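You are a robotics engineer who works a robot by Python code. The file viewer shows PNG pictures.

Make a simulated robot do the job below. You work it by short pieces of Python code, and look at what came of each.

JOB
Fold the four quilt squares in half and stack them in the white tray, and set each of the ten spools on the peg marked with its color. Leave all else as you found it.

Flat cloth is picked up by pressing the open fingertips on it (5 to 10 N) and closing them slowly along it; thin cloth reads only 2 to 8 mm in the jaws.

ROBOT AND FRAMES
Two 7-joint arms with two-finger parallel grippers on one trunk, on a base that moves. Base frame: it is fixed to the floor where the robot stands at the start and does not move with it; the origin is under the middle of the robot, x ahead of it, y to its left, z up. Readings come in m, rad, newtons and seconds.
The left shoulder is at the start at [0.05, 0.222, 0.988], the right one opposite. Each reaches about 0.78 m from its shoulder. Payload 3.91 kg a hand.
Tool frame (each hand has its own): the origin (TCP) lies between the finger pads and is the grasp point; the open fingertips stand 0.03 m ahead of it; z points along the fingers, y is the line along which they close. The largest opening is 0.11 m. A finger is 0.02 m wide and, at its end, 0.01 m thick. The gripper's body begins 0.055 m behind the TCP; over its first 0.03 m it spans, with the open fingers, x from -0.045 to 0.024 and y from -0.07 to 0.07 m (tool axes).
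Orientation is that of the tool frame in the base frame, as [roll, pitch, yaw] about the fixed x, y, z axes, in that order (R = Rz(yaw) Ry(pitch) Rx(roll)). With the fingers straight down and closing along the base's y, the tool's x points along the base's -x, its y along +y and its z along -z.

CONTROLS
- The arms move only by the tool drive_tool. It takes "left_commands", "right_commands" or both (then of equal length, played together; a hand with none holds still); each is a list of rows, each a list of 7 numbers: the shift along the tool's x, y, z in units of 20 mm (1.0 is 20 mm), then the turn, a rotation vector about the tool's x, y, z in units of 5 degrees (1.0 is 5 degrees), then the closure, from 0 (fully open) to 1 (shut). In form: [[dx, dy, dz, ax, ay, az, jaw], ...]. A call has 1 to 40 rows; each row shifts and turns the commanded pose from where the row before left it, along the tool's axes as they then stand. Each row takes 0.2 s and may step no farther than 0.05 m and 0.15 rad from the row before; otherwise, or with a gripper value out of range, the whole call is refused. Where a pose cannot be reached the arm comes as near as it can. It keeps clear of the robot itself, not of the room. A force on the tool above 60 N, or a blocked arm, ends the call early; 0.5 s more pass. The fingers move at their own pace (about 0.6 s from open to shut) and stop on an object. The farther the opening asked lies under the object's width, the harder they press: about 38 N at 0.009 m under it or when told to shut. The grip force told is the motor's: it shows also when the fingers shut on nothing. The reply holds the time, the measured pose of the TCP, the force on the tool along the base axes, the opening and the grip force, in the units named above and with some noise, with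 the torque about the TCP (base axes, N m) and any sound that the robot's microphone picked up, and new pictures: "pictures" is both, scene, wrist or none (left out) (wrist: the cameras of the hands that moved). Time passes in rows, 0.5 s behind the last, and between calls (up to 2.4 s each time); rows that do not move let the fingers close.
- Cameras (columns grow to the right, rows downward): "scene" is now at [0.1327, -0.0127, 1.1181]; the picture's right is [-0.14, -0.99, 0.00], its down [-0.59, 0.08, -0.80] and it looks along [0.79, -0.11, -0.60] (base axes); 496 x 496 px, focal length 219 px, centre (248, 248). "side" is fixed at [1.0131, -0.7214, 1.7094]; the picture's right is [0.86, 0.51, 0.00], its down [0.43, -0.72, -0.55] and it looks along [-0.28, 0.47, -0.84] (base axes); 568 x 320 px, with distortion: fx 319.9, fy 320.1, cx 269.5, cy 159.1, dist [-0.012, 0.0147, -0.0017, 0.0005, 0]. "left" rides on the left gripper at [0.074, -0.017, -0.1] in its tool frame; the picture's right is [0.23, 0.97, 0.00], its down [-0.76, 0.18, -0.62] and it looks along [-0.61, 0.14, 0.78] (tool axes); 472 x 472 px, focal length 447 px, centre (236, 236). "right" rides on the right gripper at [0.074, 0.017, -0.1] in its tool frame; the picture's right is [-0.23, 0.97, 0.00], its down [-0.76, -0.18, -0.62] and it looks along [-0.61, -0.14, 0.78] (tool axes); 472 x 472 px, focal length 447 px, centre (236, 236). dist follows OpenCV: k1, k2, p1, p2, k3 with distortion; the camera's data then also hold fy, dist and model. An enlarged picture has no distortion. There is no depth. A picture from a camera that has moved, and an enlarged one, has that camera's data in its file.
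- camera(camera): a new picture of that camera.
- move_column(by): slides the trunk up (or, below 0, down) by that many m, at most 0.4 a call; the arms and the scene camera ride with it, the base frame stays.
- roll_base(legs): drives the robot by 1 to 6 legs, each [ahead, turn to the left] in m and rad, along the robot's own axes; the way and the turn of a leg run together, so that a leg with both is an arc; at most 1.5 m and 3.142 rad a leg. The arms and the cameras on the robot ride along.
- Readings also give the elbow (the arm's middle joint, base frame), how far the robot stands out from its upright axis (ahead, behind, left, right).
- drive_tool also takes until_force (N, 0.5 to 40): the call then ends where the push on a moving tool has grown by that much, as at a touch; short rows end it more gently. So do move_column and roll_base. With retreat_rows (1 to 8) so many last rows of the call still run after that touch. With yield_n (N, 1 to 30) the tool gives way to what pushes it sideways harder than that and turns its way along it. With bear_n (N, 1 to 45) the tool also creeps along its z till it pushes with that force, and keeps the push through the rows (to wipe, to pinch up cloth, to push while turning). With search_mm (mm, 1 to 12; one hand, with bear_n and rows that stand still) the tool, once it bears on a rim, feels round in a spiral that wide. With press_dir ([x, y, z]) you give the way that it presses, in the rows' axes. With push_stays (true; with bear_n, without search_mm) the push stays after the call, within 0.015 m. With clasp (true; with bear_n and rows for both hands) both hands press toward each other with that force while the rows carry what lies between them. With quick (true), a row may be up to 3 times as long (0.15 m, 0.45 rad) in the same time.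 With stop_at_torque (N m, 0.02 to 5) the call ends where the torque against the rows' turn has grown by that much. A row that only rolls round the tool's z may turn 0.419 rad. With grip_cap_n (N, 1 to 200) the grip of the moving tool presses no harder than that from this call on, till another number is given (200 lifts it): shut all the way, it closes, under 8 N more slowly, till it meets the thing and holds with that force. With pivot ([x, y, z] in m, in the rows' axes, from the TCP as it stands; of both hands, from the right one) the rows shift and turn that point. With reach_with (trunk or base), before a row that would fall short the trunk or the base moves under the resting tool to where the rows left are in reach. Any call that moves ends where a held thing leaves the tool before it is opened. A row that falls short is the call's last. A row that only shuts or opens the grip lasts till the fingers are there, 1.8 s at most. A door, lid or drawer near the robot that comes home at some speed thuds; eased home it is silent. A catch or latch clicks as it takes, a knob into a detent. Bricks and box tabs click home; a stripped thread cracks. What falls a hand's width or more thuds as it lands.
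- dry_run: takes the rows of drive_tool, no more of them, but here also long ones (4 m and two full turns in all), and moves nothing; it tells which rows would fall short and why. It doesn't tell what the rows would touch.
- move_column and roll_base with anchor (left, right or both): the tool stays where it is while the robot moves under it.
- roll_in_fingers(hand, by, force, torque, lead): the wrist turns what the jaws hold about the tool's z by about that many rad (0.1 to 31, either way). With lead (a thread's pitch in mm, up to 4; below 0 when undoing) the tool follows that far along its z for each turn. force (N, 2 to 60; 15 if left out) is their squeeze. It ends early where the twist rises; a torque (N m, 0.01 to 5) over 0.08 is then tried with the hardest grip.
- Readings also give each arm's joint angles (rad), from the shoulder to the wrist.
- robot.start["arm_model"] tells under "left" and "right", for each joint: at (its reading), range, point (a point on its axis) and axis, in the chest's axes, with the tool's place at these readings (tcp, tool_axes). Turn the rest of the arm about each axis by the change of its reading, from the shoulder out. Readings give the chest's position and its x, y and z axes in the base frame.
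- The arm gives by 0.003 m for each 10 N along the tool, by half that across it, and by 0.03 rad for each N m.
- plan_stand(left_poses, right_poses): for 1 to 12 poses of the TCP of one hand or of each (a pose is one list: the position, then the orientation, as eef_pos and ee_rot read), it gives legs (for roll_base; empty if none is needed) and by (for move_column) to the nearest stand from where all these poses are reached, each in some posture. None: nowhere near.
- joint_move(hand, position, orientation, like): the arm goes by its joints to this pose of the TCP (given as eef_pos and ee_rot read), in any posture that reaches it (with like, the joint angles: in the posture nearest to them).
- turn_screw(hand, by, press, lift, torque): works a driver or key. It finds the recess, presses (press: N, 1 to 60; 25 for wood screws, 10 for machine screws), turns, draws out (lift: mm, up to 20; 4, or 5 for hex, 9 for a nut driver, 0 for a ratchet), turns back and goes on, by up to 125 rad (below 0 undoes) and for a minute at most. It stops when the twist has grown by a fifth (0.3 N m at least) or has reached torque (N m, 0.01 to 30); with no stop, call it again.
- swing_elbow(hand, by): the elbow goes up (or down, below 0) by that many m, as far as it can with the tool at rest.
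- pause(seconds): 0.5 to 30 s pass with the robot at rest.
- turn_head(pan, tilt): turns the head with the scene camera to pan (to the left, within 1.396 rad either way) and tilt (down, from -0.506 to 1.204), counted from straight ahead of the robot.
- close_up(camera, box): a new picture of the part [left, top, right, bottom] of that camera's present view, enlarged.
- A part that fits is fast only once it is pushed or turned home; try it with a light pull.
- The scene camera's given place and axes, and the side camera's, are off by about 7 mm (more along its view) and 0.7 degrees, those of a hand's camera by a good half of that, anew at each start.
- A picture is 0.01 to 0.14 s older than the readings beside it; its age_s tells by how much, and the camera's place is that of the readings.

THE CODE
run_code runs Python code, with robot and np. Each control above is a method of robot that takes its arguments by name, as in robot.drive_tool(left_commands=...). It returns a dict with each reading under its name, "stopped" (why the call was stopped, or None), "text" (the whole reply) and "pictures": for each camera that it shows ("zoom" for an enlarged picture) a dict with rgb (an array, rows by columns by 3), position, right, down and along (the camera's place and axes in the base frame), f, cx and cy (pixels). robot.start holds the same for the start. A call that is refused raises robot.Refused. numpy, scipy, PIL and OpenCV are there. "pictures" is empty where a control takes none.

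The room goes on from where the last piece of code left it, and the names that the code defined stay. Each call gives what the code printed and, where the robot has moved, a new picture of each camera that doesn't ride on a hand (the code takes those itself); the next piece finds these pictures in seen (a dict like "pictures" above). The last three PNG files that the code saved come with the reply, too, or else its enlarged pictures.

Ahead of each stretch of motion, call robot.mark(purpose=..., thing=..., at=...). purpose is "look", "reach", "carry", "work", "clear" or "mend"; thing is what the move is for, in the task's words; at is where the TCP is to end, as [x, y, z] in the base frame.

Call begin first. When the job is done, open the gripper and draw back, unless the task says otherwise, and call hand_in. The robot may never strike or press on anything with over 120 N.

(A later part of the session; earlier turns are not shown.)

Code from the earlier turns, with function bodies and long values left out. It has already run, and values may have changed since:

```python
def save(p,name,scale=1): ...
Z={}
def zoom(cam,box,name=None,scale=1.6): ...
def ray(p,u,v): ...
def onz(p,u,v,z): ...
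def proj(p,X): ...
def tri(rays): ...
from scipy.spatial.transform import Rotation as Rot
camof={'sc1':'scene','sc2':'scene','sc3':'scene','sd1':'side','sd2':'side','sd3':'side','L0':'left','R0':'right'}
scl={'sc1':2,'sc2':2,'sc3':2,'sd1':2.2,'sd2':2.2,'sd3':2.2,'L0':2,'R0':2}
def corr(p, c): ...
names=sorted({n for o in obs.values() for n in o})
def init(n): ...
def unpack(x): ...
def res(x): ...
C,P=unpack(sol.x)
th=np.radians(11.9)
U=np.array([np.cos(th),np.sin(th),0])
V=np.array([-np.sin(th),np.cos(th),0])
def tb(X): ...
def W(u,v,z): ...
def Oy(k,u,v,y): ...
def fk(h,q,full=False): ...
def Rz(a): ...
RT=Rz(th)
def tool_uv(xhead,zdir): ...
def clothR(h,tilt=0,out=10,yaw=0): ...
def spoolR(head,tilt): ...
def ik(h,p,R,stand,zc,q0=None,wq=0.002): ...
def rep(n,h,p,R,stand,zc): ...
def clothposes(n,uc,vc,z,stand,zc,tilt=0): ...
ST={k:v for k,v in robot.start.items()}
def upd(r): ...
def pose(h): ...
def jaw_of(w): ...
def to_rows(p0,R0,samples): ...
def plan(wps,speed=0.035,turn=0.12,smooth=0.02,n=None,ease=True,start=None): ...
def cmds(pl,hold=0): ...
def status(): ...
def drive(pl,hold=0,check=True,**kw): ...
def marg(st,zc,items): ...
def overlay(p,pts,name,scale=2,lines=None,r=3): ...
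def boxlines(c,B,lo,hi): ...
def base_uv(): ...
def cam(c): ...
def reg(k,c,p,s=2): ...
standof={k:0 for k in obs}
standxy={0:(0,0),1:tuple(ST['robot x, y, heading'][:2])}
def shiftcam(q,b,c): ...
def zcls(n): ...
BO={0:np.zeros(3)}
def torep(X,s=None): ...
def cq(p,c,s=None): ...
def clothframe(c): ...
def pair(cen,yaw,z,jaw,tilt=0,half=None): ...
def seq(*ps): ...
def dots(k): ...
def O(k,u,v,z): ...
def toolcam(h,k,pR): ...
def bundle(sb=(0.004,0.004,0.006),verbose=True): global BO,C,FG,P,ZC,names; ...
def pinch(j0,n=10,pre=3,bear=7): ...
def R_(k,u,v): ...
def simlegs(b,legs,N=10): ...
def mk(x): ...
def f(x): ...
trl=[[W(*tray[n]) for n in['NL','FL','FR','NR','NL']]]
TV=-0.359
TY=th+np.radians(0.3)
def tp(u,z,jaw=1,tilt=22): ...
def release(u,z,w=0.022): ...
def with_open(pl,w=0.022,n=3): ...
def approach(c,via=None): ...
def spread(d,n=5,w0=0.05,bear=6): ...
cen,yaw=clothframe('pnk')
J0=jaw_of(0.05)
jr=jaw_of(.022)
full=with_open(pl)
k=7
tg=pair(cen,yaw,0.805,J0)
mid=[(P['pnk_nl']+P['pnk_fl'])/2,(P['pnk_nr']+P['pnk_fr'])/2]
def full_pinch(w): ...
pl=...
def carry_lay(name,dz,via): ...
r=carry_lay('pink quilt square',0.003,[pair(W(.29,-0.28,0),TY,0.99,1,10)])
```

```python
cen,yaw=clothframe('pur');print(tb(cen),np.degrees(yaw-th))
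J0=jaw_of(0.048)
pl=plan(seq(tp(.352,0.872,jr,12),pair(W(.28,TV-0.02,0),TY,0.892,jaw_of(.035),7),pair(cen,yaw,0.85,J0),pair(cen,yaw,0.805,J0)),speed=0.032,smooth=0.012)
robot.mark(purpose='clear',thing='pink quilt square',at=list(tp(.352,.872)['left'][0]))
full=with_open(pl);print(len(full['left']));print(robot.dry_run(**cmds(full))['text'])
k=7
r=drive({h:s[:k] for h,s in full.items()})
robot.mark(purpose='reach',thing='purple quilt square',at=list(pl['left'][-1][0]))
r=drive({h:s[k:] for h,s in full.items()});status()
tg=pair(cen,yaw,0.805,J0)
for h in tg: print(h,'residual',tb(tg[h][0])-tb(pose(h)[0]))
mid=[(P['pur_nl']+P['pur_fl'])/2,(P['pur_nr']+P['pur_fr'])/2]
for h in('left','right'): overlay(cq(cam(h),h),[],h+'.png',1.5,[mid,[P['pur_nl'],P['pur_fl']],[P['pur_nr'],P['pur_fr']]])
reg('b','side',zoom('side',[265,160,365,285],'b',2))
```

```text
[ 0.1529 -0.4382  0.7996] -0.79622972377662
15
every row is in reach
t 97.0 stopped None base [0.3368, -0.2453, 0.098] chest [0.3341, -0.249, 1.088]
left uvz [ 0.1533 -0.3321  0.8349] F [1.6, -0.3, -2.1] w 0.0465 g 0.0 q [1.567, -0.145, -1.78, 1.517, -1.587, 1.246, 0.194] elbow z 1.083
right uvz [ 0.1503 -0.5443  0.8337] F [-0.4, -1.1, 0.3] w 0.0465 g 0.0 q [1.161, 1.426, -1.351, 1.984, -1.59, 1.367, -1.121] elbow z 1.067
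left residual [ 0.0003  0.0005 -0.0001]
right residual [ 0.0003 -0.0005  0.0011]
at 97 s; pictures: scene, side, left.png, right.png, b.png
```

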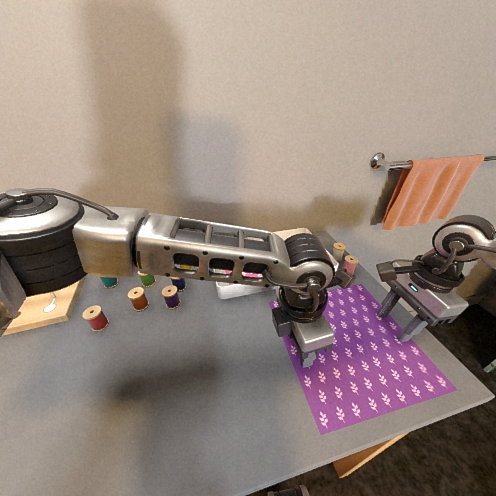

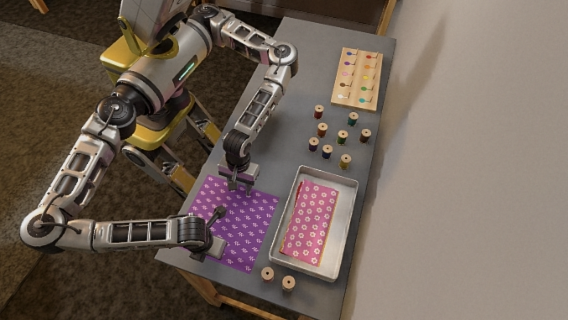

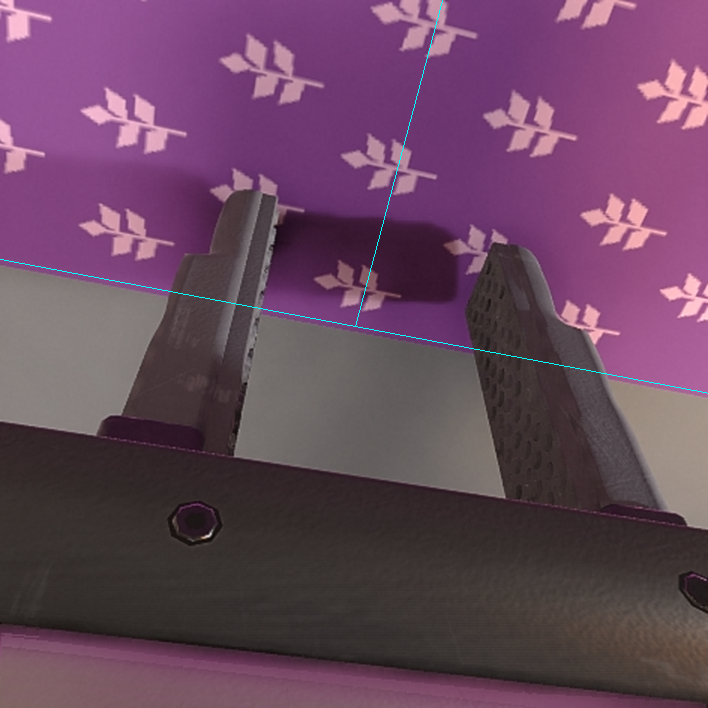

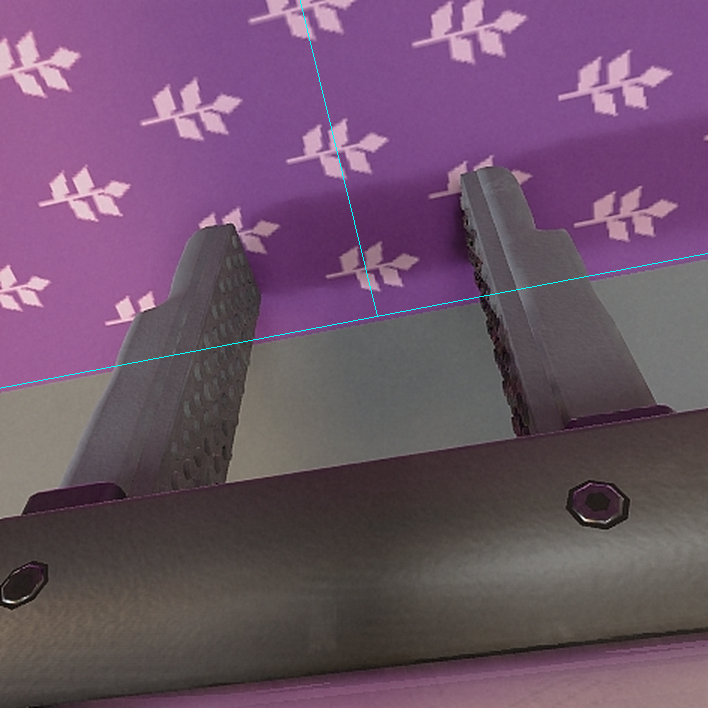

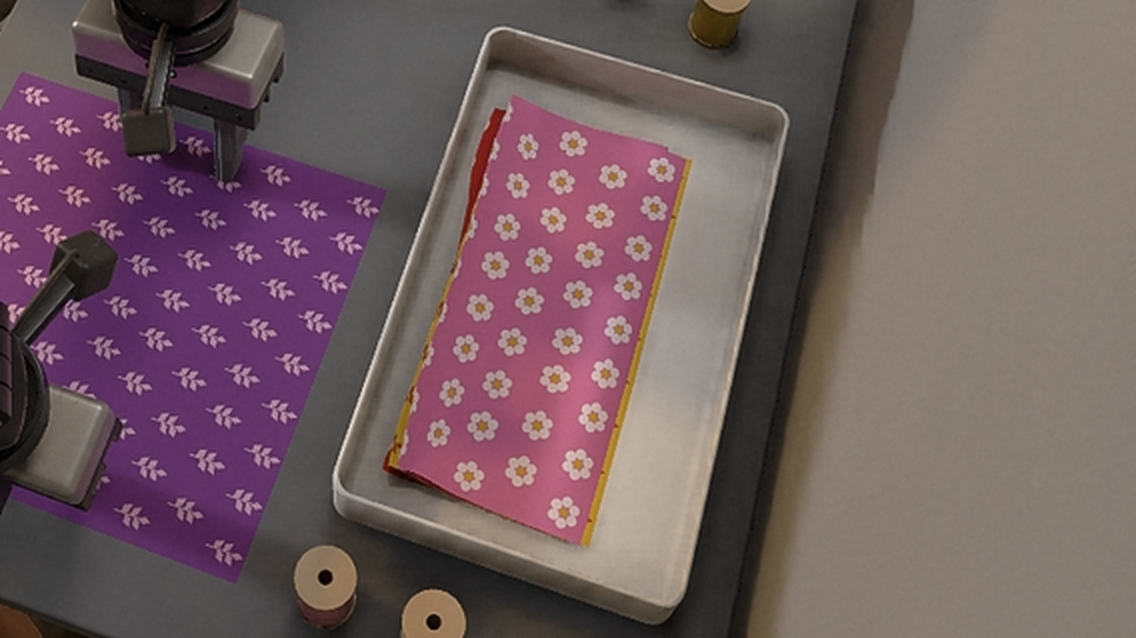

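```python
robot.mark(purpose='work',thing='purple quilt square',at=list(pose('left')[0]))
r=full_pinch(0.0465);status()
save(r['pictures']['left'],'a.png',1.2)
if not r['stopped'] and max(ST['left_width'],ST['right_width'])<0.008:
    pl=plan(seq(pair(cen,yaw,0.90,1),pair(cen+0.03*U+0.02*V,yaw,0.982,1,3)),speed=0.024,smooth=0.02)
    robot.mark(purpose='work',thing='purple quilt square',at=list(pl['left'][-1][0]))
    r=drive(pl);status()
reg('c','scene',zoom('scene',[250,200,496,446],'c',2));reg('b','side',zoom('side',[165,165,305,285],'b',2))
```

```text
t 104.8 stopped None base [0.3368, -0.2453, 0.098] chest [0.3333, -0.2485, 1.0881]
left uvz [ 0.1534 -0.3332  0.8318] F [0.6, 1.0, 6.1] w 0.0015 g 38.3 q [1.559, -0.145, -1.784, 1.511, -1.595, 1.236, 0.187] elbow z 1.08
right uvz [ 0.1505 -0.5438  0.8321] F [-1.8, -1.2, 8.3] w 0.0019 g 16.8 q [1.15, 1.421, -1.347, 1.981, -1.597, 1.363, -1.117] elbow z 1.066
t 107.3 stopped None base [0.3368, -0.2453, 0.098] chest [0.3341, -0.249, 1.088]
left uvz [ 0.1823 -0.3122  1.008 ] F [1.0, 0.3, -1.3] w 0.0015 g 37.5 q [1.852, -0.054, -1.504, 1.496, -1.356, 1.529, 0.094] elbow z 1.171
right uvz [ 0.1794 -0.5251  1.0079] F [-0.2, -1.2, -0.8] w 0.0019 g 15.9 q [1.459, 1.276, -1.066, 1.908, -1.384, 1.848, -1.002] elbow z 1.086
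at 109 s; pictures: scene, side, a.png, c.png, b.png
```

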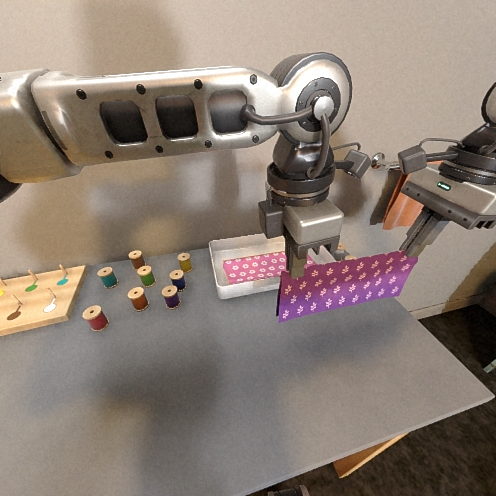

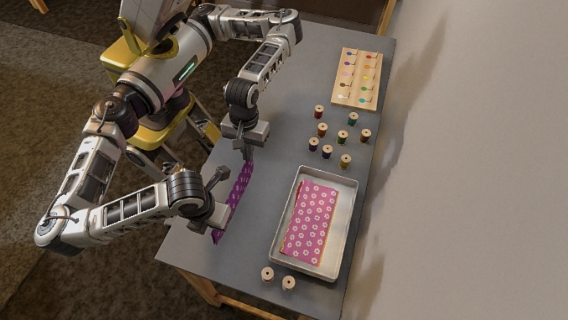

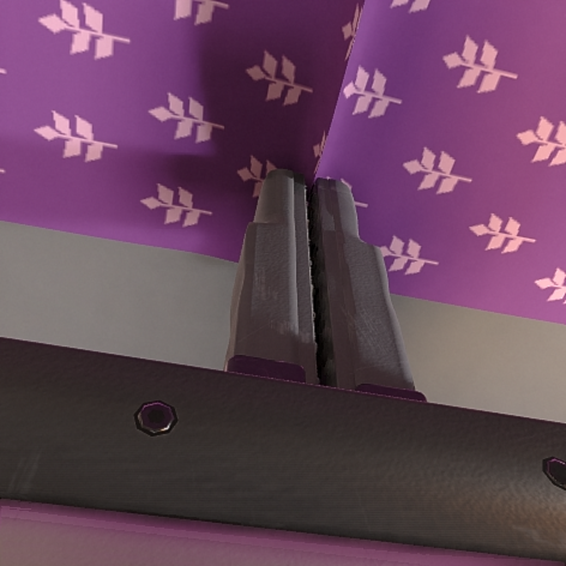

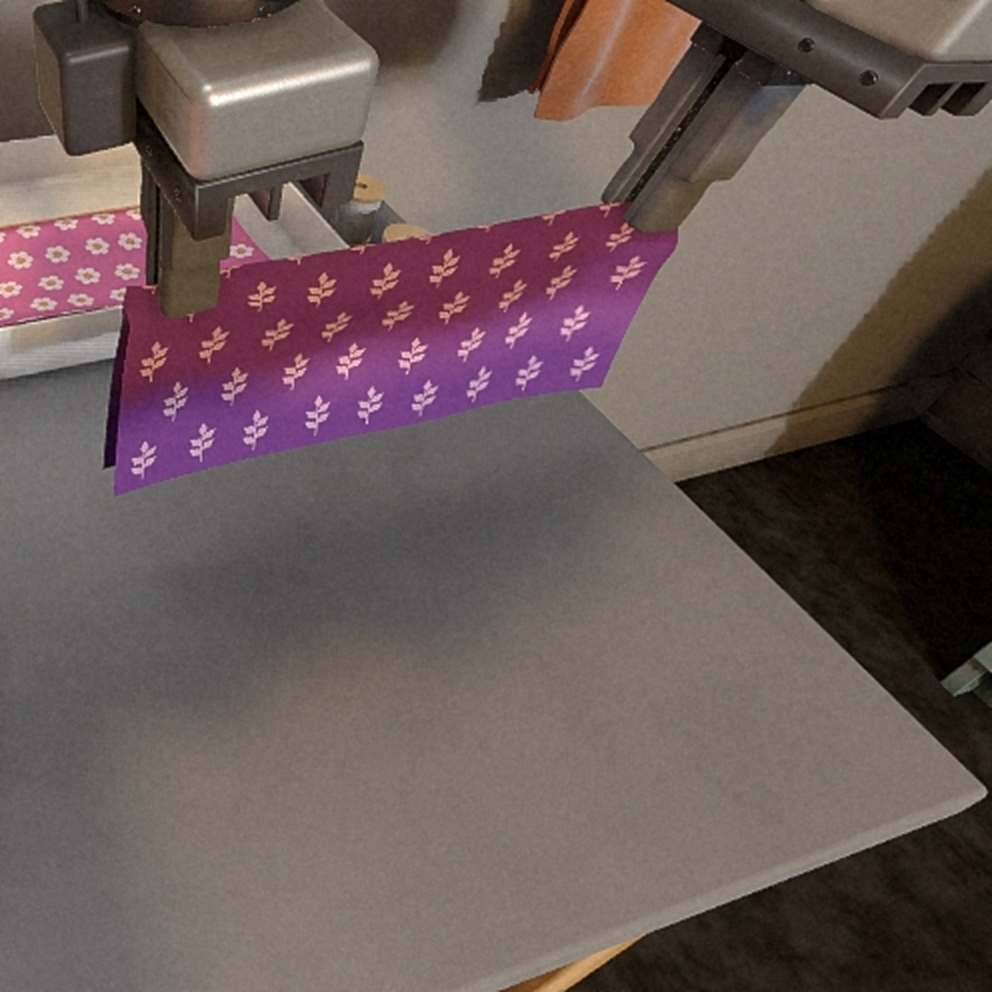

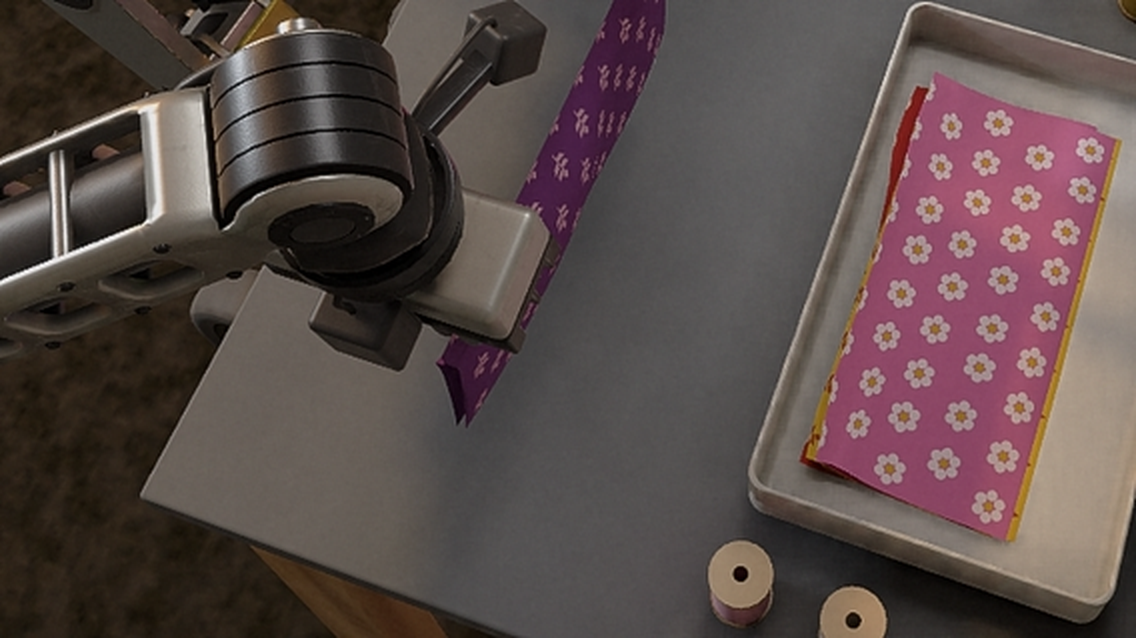

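```python
r=carry_lay('purple quilt square',0.007,[pair(W(.29,TV-0.015,0),TY,0.99,1,10)])
```

```text
t 116.6 stopped None base [0.3368, -0.2453, 0.098] chest [0.334, -0.249, 1.0913]
left uvz [ 0.3438 -0.2523  0.8621] F [0.9, -0.2, -1.5] w 0.0015 g 38.3 q [1.581, 0.091, -1.745, 1.295, -1.735, 1.23, -0.218] elbow z 1.091
right uvz [ 0.3442 -0.4652  0.8614] F [-0.8, 0.0, -0.5] w 0.0019 g 16.7 q [1.229, 0.846, -1.216, 1.497, -1.806, 1.367, -1.087] elbow z 1.027
at 117 s; pictures: scene, side, a.png, c.png, b.png
```

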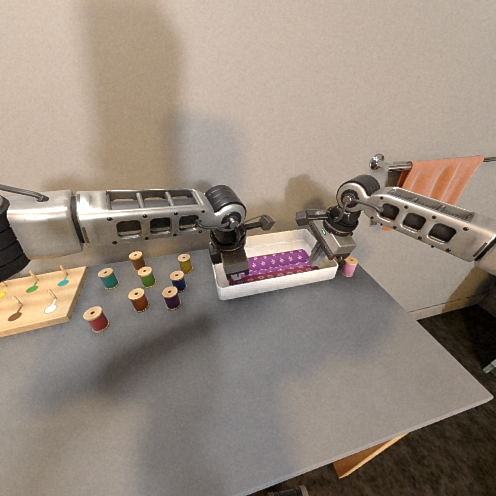

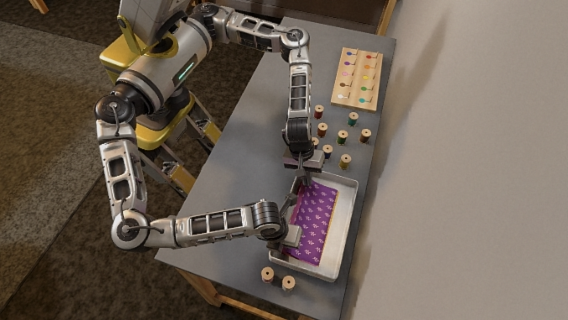

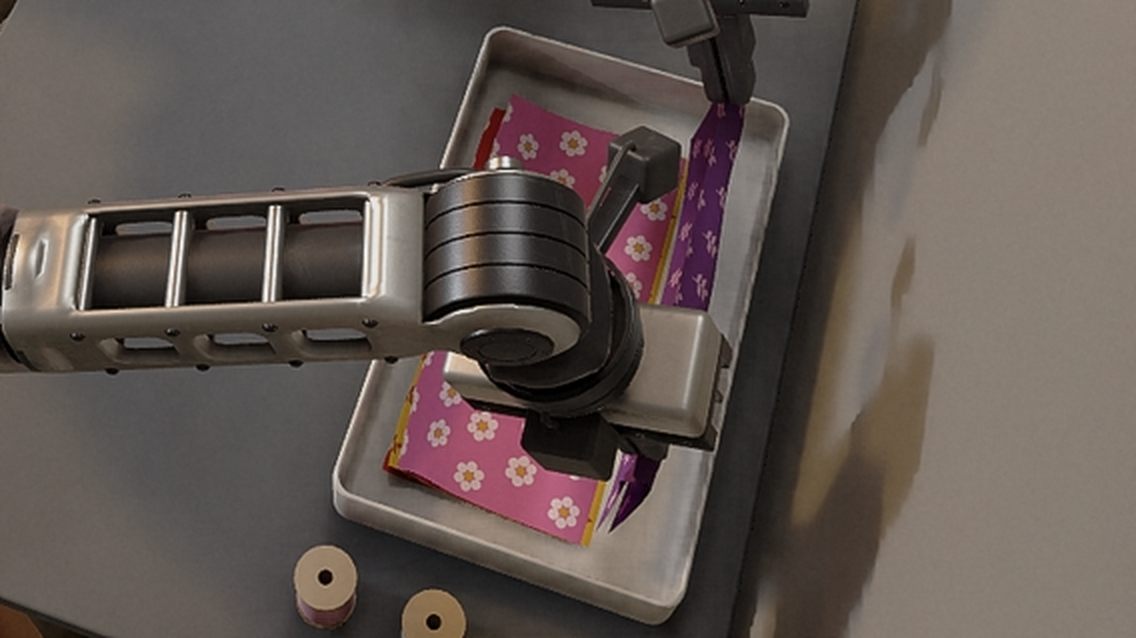

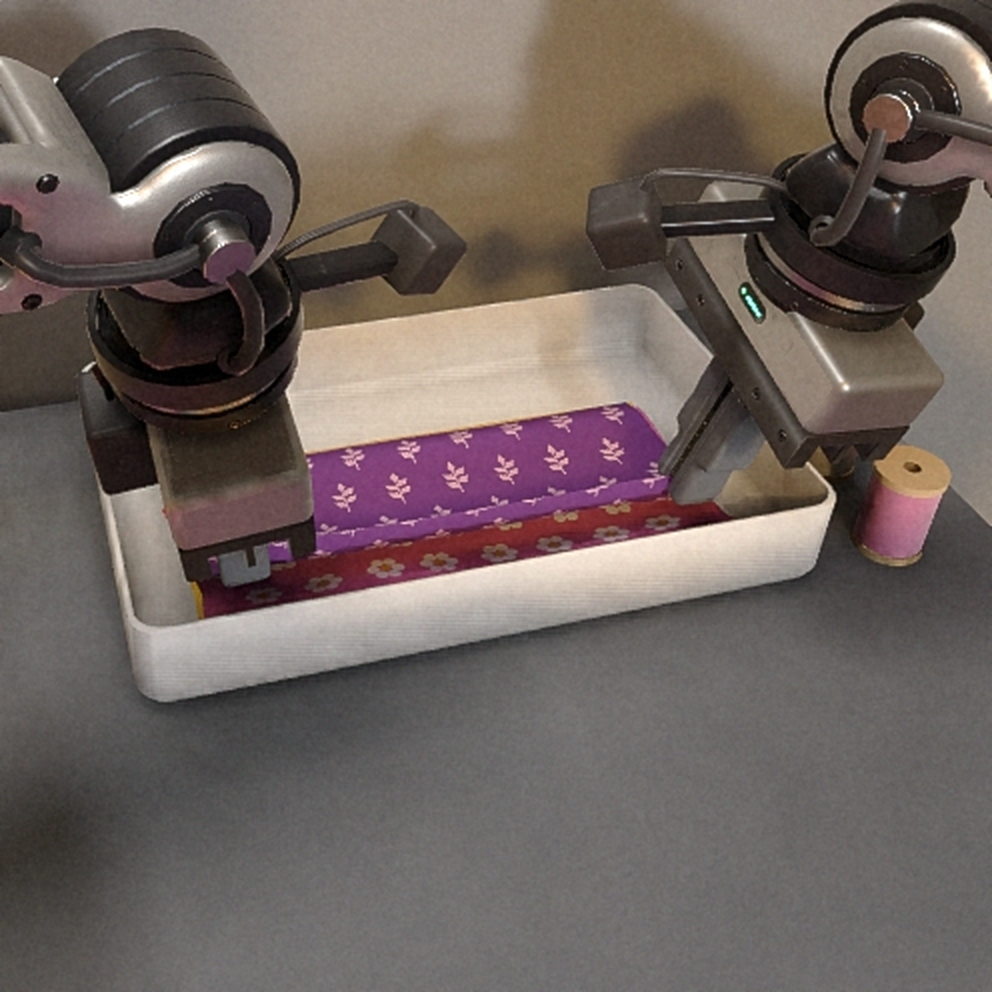

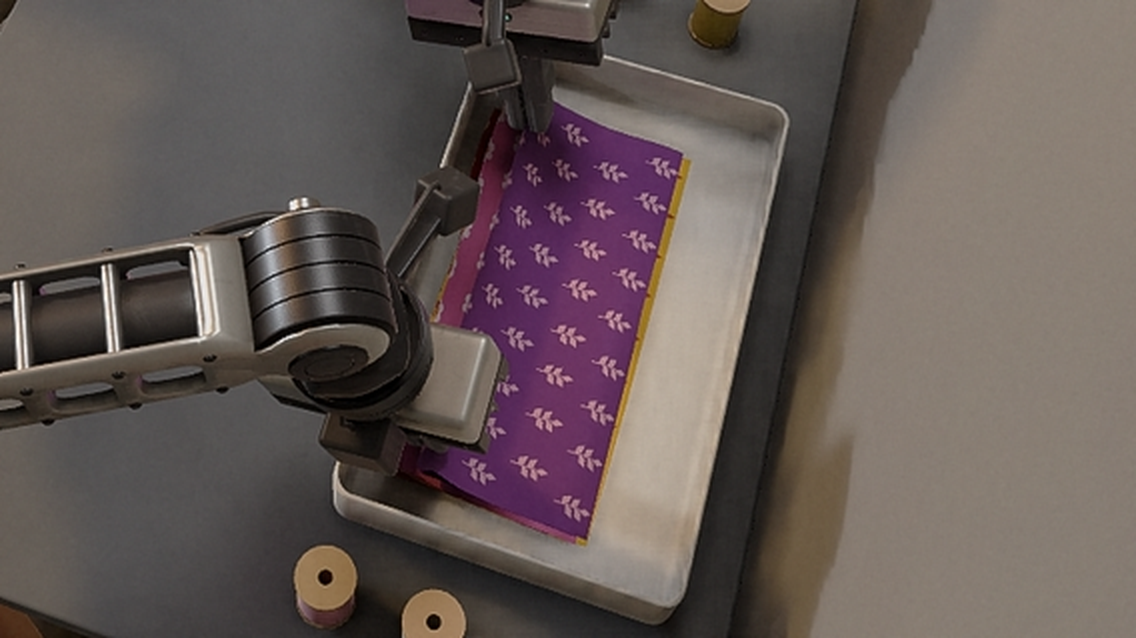

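```python
SP={n[2:]:tb(P[n]) for n in names if n.startswith('s_')};PG={n[2:]:tb(P[n]) for n in names if n.startswith('p_')}
print(SP);print(PG)
print('wall base',[tb(O('S0',u/2,v/2,0)) for u,v in[(300,655),(450,615),(560,590)]])
def farR(head,tilt): return Rz(np.radians(head))@Rot.from_euler('y',-np.radians(tilt)).as_matrix()@tool_uv(0,[0,0,-1])
def tcp_for(base,R,hh=0.035,zz=0.008): return np.array(base)+[0,0,hh]-zz*R[:,2]
q0=np.array([1.6,0.5,-1.7,1.0,-1.5,1.1,0.3])
b=base_uv()
for hd in(-42,-48,-54):
    st=(b[0],b[1],hd);sh=np.array(st[:2])+(Rz(np.radians(hd))@[0.05,0.222,0])[:2];print(st,sh)
    for n,X,z in[('s pink',SP['pink'],.8),('s white',SP['white'],.8),('s purple',SP['purple'],.8),('s red',SP['red'],.8),('p red',PG['red'],.82),('p red hi',PG['red'],.89),('p blue',PG['blue'],.82),('p white',PG['white'],.82)]:
        hh=np.degrees(np.arctan2(X[1]-sh[1],X[0]-sh[0]));R=farR(hh,30)
        s=ik('left',tcp_for([X[0],X[1],z],R),R,st,1.088,q0)
        print(f"  {n:9s} head {hh:5.0f} err {s['err']:.3f} m {s['m']:.2f} j{s['j']} d {s['d']:.3f}",np.round(s['q'],2),np.round(s['elbow'],2))
```

```text
{'blue': array([ 0.3789, -0.1149,  0.8443]), 'brown': array([ 0.4878, -0.0067,  0.8443]), 'green': array([ 0.414 , -0.0386,  0.8443]), 'orange': array([ 0.3413, -0.0293,  0.8443]), 'pink': array([ 0.3245, -0.5564,  0.8443]), 'purple': array([ 0.3287, -0.1005,  0.8443]), 'red': array([0.3086, 0.0483, 0.8443]), 'teal': array([0.4326, 0.0538, 0.8443]), 'white': array([ 0.3835, -0.5588,  0.8443]), 'yellow': array([ 0.4443, -0.1332,  0.8443])}
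{'blue': array([0.3782, 0.4139, 0.8513]), 'brown': array([0.3917, 0.2218, 0.8513]), 'green': array([0.4739, 0.2275, 0.8513]), 'orange': array([0.465 , 0.3547, 0.8513]), 'pink': array([0.3875, 0.2857, 0.8513]), 'purple': array([0.3826, 0.3496, 0.8513]), 'red': array([0.4606, 0.4192, 0.8513]), 'teal': array([0.4783, 0.1637, 0.8513]), 'white': array([0.3965, 0.1578, 0.8513]), 'yellow': array([0.4695, 0.2913, 0.8513])}
wall base [array([0.5655, 0.3906, 0.    ]), array([ 0.5549, -0.0484,  0.    ]), array([ 0.529 , -0.4152,  0.    ])]
(np.float64(-0.16421456814773808), np.float64(-0.1483259438131168), -42) [ 0.0215 -0.0168]
  s pink    head   -61 err 0.000 m 0.58 j2 d 0.526 [ 1.52  0.18 -1.8   1.05 -1.83  0.91  0.69] [ 0.35  0.26 -0.02]
  s white   head   -56 err 0.000 m 0.52 j2 d 0.559 [ 1.5   0.12 -1.79  0.76 -1.7   0.89  0.5 ] [ 0.35  0.24 -0.02]
  s purple  head   -15 err 0.000 m 0.05 j4 d 0.234 [ 1.47  1.63 -1.86  2.46 -2.41  1.24  1.49] [ 0.05  0.52 -0.01]
  s red     head    13 err 0.006 m 0.00 j4 d 0.219 [ 1.47  2.12 -1.92  2.51 -2.43  1.23  1.56] [-0.09  0.49  0.01]
  p red     head    45 err 0.000 m 0.55 j2 d 0.523 [ 1.44  2.02 -1.79  1.08 -1.7   0.87  0.7 ] [-0.06  0.5   0.01]
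  p red hi  head    45 err 0.000 m 0.51 j2 d 0.520 [ 1.47  2.06 -1.53  1.1  -1.81  1.11  0.63] [-0.07  0.49  0.01]
  p blue    head    50 err 0.000 m 0.34 j2 d 0.464 [ 0.92  2.23 -1.77  1.45 -1.55  0.58  1.02] [-0.08  0.47  0.1 ]
  p white   head    25 err 0.000 m 0.38 j2 d 0.320 [ 1.53  2.19 -1.78  2.12 -2.19  1.16  1.28] [-0.11  0.48  0.  ]
(np.float64(-0.16421456814773808), np.float64(-0.1483259438131168), -48) [ 0.0342 -0.0369]
  s pink    head   -61 err 0.000 m 0.77 j2 d 0.503 [ 1.53  0.37 -1.79  1.22 -1.9   0.94  0.79] [ 0.33  0.31 -0.02]
  s white   head   -56 err 0.000 m 0.73 j2 d 0.535 [ 1.52  0.33 -1.8   0.98 -1.78  0.9   0.64] [ 0.34  0.3  -0.02]
  s purple  head   -12 err 0.001 m 0.00 j4 d 0.219 [ 1.44  1.8  -1.86  2.51 -2.44  1.25  1.54] [0.   0.52 0.  ]
  s red     head    17 err 0.011 m 0.00 j4 d 0.219 [ 1.22  2.25 -1.81  2.51 -2.42  1.1   1.71] [-0.11  0.47  0.05]
  p red     head    47 err 0.000 m 0.43 j2 d 0.529 [ 1.42  2.13 -1.84  1.03 -1.63  0.84  0.68] [-0.09  0.48  0.02]
  p red hi  head    47 err 0.000 m 0.39 j2 d 0.525 [ 1.53  2.18 -1.54  1.06 -1.84  1.13  0.6 ] [-0.1   0.48  0.01]
  p blue    head    53 err 0.000 m 0.34 j2 d 0.472 [ 0.6   2.23 -1.93  1.41 -0.96  0.3   0.75] [-0.05  0.47  0.13]
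  p white   head    28 err 0.000 m 0.26 j2 d 0.318 [ 0.98  2.3  -1.61  2.13 -2.13  0.83  1.54] [-0.1   0.46  0.1 ]
(np.float64(-0.16421456814773808), np.float64(-0.1483259438131168), -54) [ 0.0448 -0.0583]
  s pink    head   -61 err 0.000 m 0.79 j3 d 0.479 [ 1.53  0.54 -1.77  1.37 -1.97  0.97  0.88] [ 0.31  0.36 -0.02]
  s white   head   -56 err 0.000 m 0.77 j3 d 0.512 [ 1.53  0.52 -1.8   1.16 -1.86  0.92  0.76] [ 0.32  0.35 -0.01]
  s purple  head    -8 err 0.011 m 0.00 j4 d 0.219 [ 1.38  1.95 -1.84  2.51 -2.42  1.21  1.57] [-0.04  0.51  0.01]
  s red     head    22 err 0.012 m 0.00 j4 d 0.219 [ 0.83  2.34 -1.71  2.51 -2.5   0.88  2.03] [-0.09  0.45  0.13]
  p red     head    49 err 0.000 m 0.35 j2 d 0.537 [ 1.36  2.22 -1.92  0.96 -1.47  0.78  0.62] [-0.11  0.47  0.03]
  p red hi  head    49 err 0.000 m 0.31 j2 d 0.534 [ 1.92  2.26 -1.37  0.99 -2.25  1.35  0.44] [-0.11  0.46 -0.06]
  p blue    head    55 err 0.000 m 0.33 j2 d 0.483 [ 0.61  2.23 -2.15  1.35 -0.44  0.25  0.34] [-0.06  0.47  0.13]
  p white   head    32 err 0.000 m 0.16 j2 d 0.320 [ 0.54  2.4  -1.61  2.13 -2.21  0.49  1.91] [-0.06  0.44  0.18]
at 117 s; pictures: none, as the robot has not moved
```

```python
def boxpts(lo,hi,step=0.004):
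    ax=[np.linspace(l,h,max(2,int(np.ceil((h-l)/step))+1)) for l,h in zip(lo,hi)]
    G=np.stack(np.meshgrid(*ax,indexing='ij'),-1).reshape(-1,3)
    return G[((np.abs(G-lo)<1e-9)|(np.abs(G-hi)<1e-9)).any(1)]
BODY=np.r_[boxpts([-.024,-.07,-.1],[.024,.07,-.055],.008),boxpts([-.045,-.018,-.095],[-.024,.018,-.055],.006),boxpts([.062,-.036,-.135],[.102,0,-.09],.008),boxpts([-.045,-.045,-.235],[.045,.045,-.1],.02)]
def handpts(w):
    F=[]
    for s in(1,-1):
        for lo,hi in[([-.01,w/2,.01],[.01,w/2+.011,.03]),([-.011,w/2,-.055],[.011,w/2+.016,.01])]:
            F.append(boxpts(np.array(lo),np.array(hi))*[1,s,1])
    return np.concatenate(F+[BODY])
def dcyl(X,c,r,z0,z1):
    a=np.hypot(X[:,0]-c[0],X[:,1]-c[1])-r;b=np.maximum(X[:,2]-z1,z0-X[:,2])
    return (np.hypot(np.maximum(a,0),np.maximum(b,0))+np.minimum(np.maximum(a,b),0)).min()
def dbox(X,lo,hi):
    d=np.maximum(np.array(lo)-X,X-np.array(hi));return (np.linalg.norm(np.maximum(d,0),axis=1)+np.minimum(d.max(1),0)).min()
def clearance(p,R,w,placed,skip,held=False):
    X=handpts(w)@R.T+p;o={}
    for n in SP:
        if n==skip: continue
        if n in placed: o['S'+n]=dcyl(X,PG[n],.016,.82,.865)
        else: o['s'+n]=dcyl(X,SP[n],.016,.8,.845);o['p'+n]=dcyl(X,PG[n],.003,.82,.852)
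    o['tray']=dbox(X,[.31,-.516,.8],[.502,-.202,.845]);o['wall']=.545-X[:,0].max()
    k=min(o,key=o.get);return o[k],k
HD=-41;st=(b[0],b[1],HD);sh=np.array(st[:2])+(Rz(np.radians(HD))@[0.05,0.222,0])[:2]
order=['pink','white','purple','orange','red','blue','green','yellow','teal','brown']
def options(n,X,z,placed,tilt,st,w=0.046):
    sh=np.array(st[:2])+(Rz(np.radians(st[2]))@[0.05,0.222,0])[:2]
    h0=np.degrees(np.arctan2(X[1]-sh[1],X[0]-sh[0]));out=[]
    for dh in(-60,-45,-30,-15,0,15):
        R=farR(h0+dh,tilt);p=tcp_for([X[0],X[1],z],R);c,k=clearance(p,R,w,placed,n)
        s=ik('left',p,R,st,1.088,q0);ok=s['err']<0.001 and s['d']<0.572
        out.append((min(c/0.012,1)+min(s['m']/0.3,1)+0.1*min(c/.025,1)-abs(dh+15)/400 if ok else -9,round(h0+dh),round(c*1000),k,round(s['m'],2),s['j'],round(s['d'],3)))
    return max(out)
import time;t0=time.time()
placed=[]
for n in order:
    for tilt in(15,28):
        print(n,tilt,options(n,SP[n],.8,placed,tilt,st)[1:],options(n,PG[n],.82,placed,tilt,st)[1:])
    placed.append(n)
print(time.time()-t0)
```

```text
pink 15 (-46, 3, 'tray', np.float64(0.29), np.int64(2), np.float64(0.577)) (24, 21, 'pbrown', np.float64(0.35), np.int64(2), np.float64(0.427))
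pink 28 (-61, 4, 'swhite', np.float64(0.53), np.int64(2), np.float64(0.536)) (39, 22, 'ppurple', np.float64(0.32), np.int64(2), np.float64(0.386))
white 15 (-41, 4, 'tray', np.float64(0.11), np.int64(4), np.float64(0.587)) (9, 22, 'pbrown', np.float64(0.46), np.int64(2), np.float64(0.367))
white 28 (-71, 12, 'tray', np.float64(0.47), np.int64(2), np.float64(0.572)) (9, 22, 'pbrown', np.float64(0.35), np.int64(2), np.float64(0.33))
purple 15 (-46, 14, 'sblue', np.float64(0.25), np.int64(4), np.float64(0.285)) (45, 13, 'Spink', np.float64(0.37), np.int64(2), np.float64(0.464))
purple 28 (-31, 14, 'sorange', np.float64(0.1), np.int64(4), np.float64(0.246)) (60, 17, 'Spink', np.float64(0.35), np.int64(2), np.float64(0.428))
orange 15 (-48, 27, 'sgreen', np.float64(0.29), np.int64(4), np.float64(0.295)) (40, 24, 'wall', np.float64(0.66), np.int64(2), np.float64(0.529))
orange 28 (-63, 19, 'sgreen', np.float64(0.3), np.int64(4), np.float64(0.298)) (25, 20, 'pyellow', np.float64(0.5), np.int64(2), np.float64(0.492))
red 15 (-48, 60, 'Swhite', np.float64(0.23), np.int64(4), np.float64(0.281)) (44, 13, 'Sorange', np.float64(0.61), np.int64(4), np.float64(0.568))
red 28 (-48, 58, 'Swhite', np.float64(0.2), np.int64(4), np.float64(0.273)) (59, 17, 'Sorange', np.float64(0.65), np.int64(2), np.float64(0.532))
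blue 15 (-31, 29, 'sgreen', np.float64(0.43), np.int64(4), np.float64(0.33)) (50, 16, 'Spurple', np.float64(0.42), np.int64(2), np.float64(0.509))
blue 28 (-31, 29, 'sgreen', np.float64(0.29), np.int64(4), np.float64(0.295)) (65, 20, 'Spurple', np.float64(0.37), np.int64(2), np.float64(0.472))
green 15 (-19, 33, 'sbrown', np.float64(0.52), np.int64(4), np.float64(0.352)) (43, 18, 'wall', np.float64(0.69), np.int64(2), np.float64(0.467))
green 28 (-19, 29, 'sbrown', np.float64(0.37), np.int64(4), np.float64(0.316)) (13, 21, 'pteal', np.float64(0.52), np.int64(2), np.float64(0.429))
yellow 15 (-31, 19, 'wall', np.float64(0.72), np.int64(4), np.float64(0.397)) (49, 15, 'Sgreen', np.float64(0.67), np.int64(2), np.float64(0.496))
yellow 28 (-31, 30, 'tray', np.float64(0.56), np.int64(4), np.float64(0.361)) (49, 11, 'Sgreen', np.float64(0.59), np.int64(2), np.float64(0.458))
teal 15 (-6, 29, 'Swhite', np.float64(0.62), np.int64(4), np.float64(0.375)) (36, 8, 'wall', np.float64(0.7), np.int64(6), np.float64(0.445))
teal 28 (-6, 20, 'Swhite', np.float64(0.47), np.int64(4), np.float64(0.339)) (6, 9, 'Sgreen', np.float64(0.58), np.int64(2), np.float64(0.407))
brown 15 (-59, -11, 'wall', np.float64(0.81), np.int64(3), np.float64(0.449)) (47, 14, 'Swhite', np.float64(0.45), np.int64(2), np.float64(0.393))
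brown 28 (1, 13, 'wall', np.float64(0.66), np.int64(4), np.float64(0.384)) (47, 10, 'Swhite', np.float64(0.41), np.int64(2), np.float64(0.356))
10.28197455406189
at 117 s; pictures: none, as the robot has not moved
```

```python
Z['S2']=cam('scene');camof['S2']='scene';scl['S2']=1;standof['S2']=2
X,e=tri([R_('S0',461,104),R_('S2',376,161)]);print('towel rail flange',tb(X),e)
WO=0.044;JO=jaw_of(WO)
up=tp(.352,0.878,jr,12)
wl=[up['left'],(W(.365,-0.225,0.935),RT@farR(-55,20),jaw_of(.035)),(W(.40,-0.19,0.935),RT@farR(-26,28),JO)]
Rr=Rz(TY)@clothR('right',0,0,-20)
wr=[up['right'],(W(.28,-0.475,0.95),Rz(TY)@clothR('right',5,4,-8),0.5),(W(.13,-0.46,0.98),Rr,0.)]
pl=plan({'left':wl,'right':wr},speed=0.03,smooth=0.012)
robot.mark(purpose='clear',thing='purple quilt square',at=list(wr[-1][0]))
r=drive(with_open(pl));status()
reg('c','scene',zoom('scene',[195,180,365,350],'c',2));reg('b','side',zoom('side',[265,160,365,285],'b',2))
```

```text
towel rail flange [-0.0757 -0.2059  1.1499] [np.float64(0.07423569367757785), np.float64(0.074235693677578)]
t 121.5 stopped None base [0.3368, -0.2453, 0.098] chest [0.3341, -0.249, 1.0879]
left uvz [ 0.4004 -0.1895  0.9343] F [-0.4, 2.1, -2.1] w 0.0437 g 0.1 q [1.676, 0.332, -1.674, 1.436, -1.813, 1.171, 0.833] elbow z 1.116
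right uvz [ 0.1313 -0.4603  0.9801] F [0.2, -0.8, -1.5] w 0.1079 g 0.2 q [1.447, 1.223, -1.11, 2.217, -1.393, 1.871, -0.332] elbow z 1.082
at 121 s; pictures: scene, side, c.png, b.png
```

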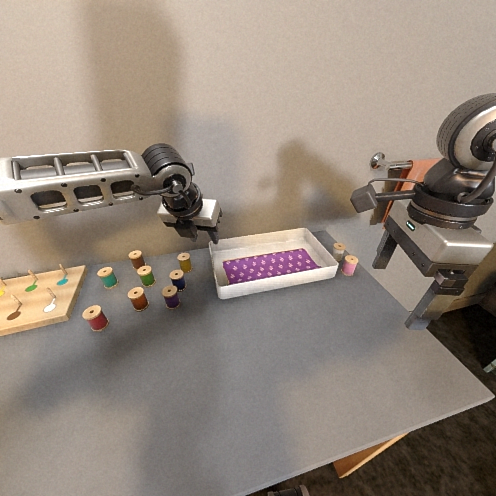

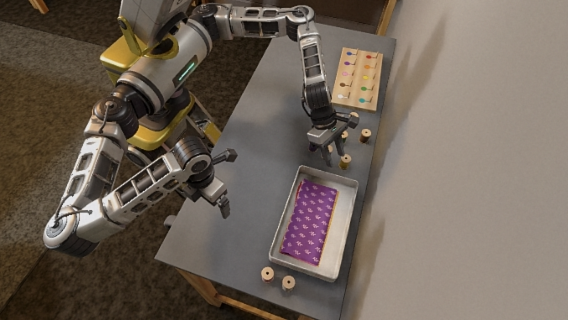

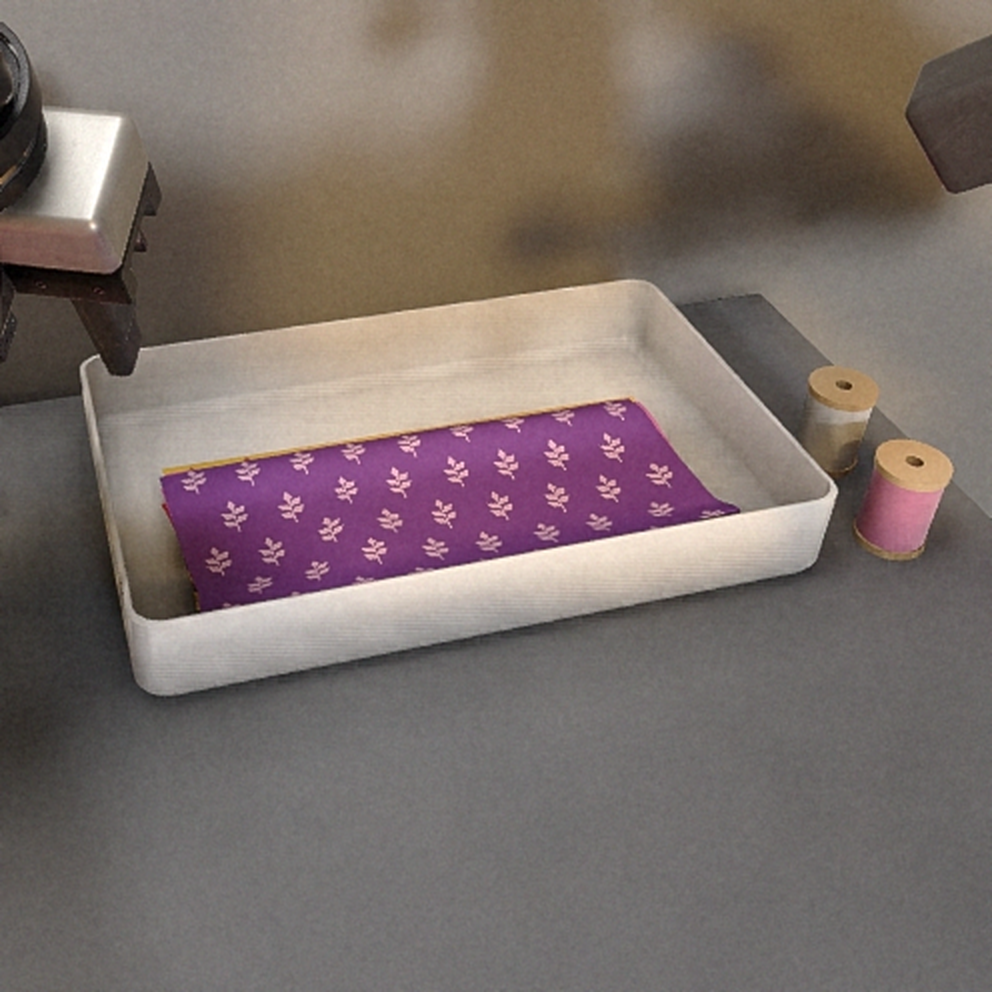

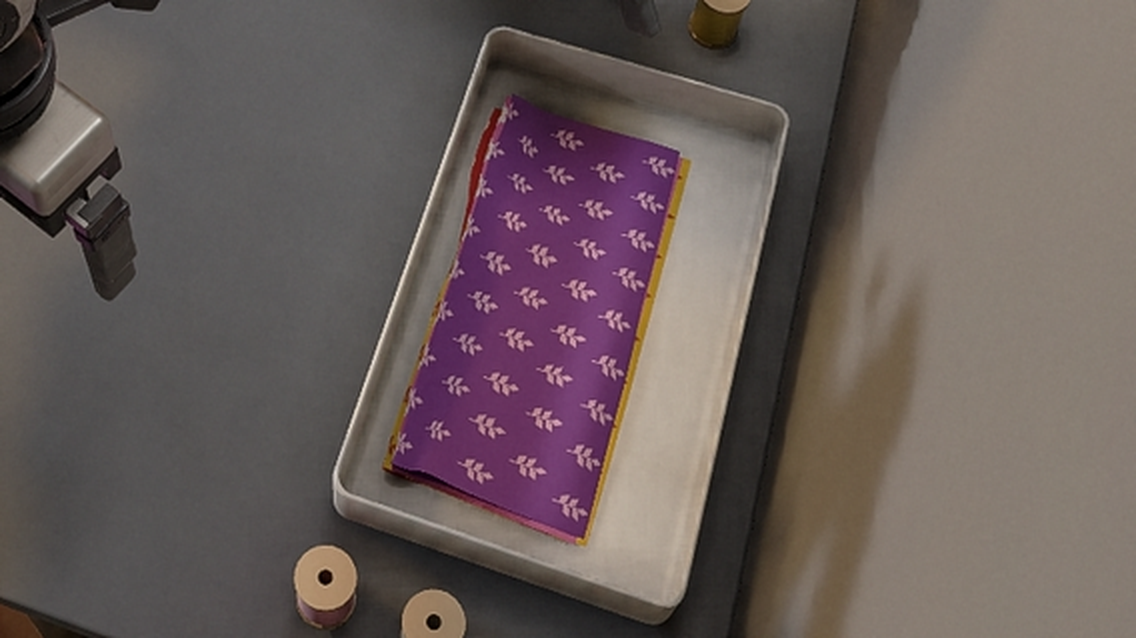

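```python
reg('L3','left',cam('left'));standof['L3']=2
overlay(cq(Z['L3'],'left'),[P[n] for n in names if n.startswith('s_')],'a.png',2,trl,r=5)
robot.mark(purpose='reach',thing='pink spool',at=list(W(.32,-.55,.84)))
r=upd(robot.roll_base(legs=[[0.0,float(np.radians(-41-base_uv()[2]))]]));print(r['stopped'],base_uv());status()
standxy[3]=tuple(ST['robot x, y, heading'][:2]);BO[3]=np.zeros(3);CUR=3
reg('L4','left',cam('left'));standof['L4']=3
overlay(cq(Z['L4'],'left'),[P[n] for n in names if n.startswith('s_')],'b.png',2,trl,r=5)
```

```text
stopped in leg 1: the robot was blocked (the scanner: something stands in the base's way); the commanded pose is now the measured one [ -0.168   -0.1528 -33.9016]
t 127.4 stopped stopped in leg 1: the robot was blocked (the scanner: something stands in the base's way); the commanded pose is now the measured one base [0.334, -0.2505, -0.384] chest [0.3341, -0.249, 1.0879]
left uvz [ 0.3171 -0.4503  0.9344] F [-0.3, 0.8, -3.1] w 0.0437 g 0.0 q [1.676, 0.332, -1.674, 1.435, -1.813, 1.171, 0.831] elbow z 1.116
right uvz [-0.0478 -0.5643  0.9804] F [0.2, -0.4, -0.2] w 0.1079 g 0.0 q [1.445, 1.225, -1.108, 2.215, -1.391, 1.873, -0.335] elbow z 1.082
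at 127 s; pictures: scene, side, a.png, b.png
```

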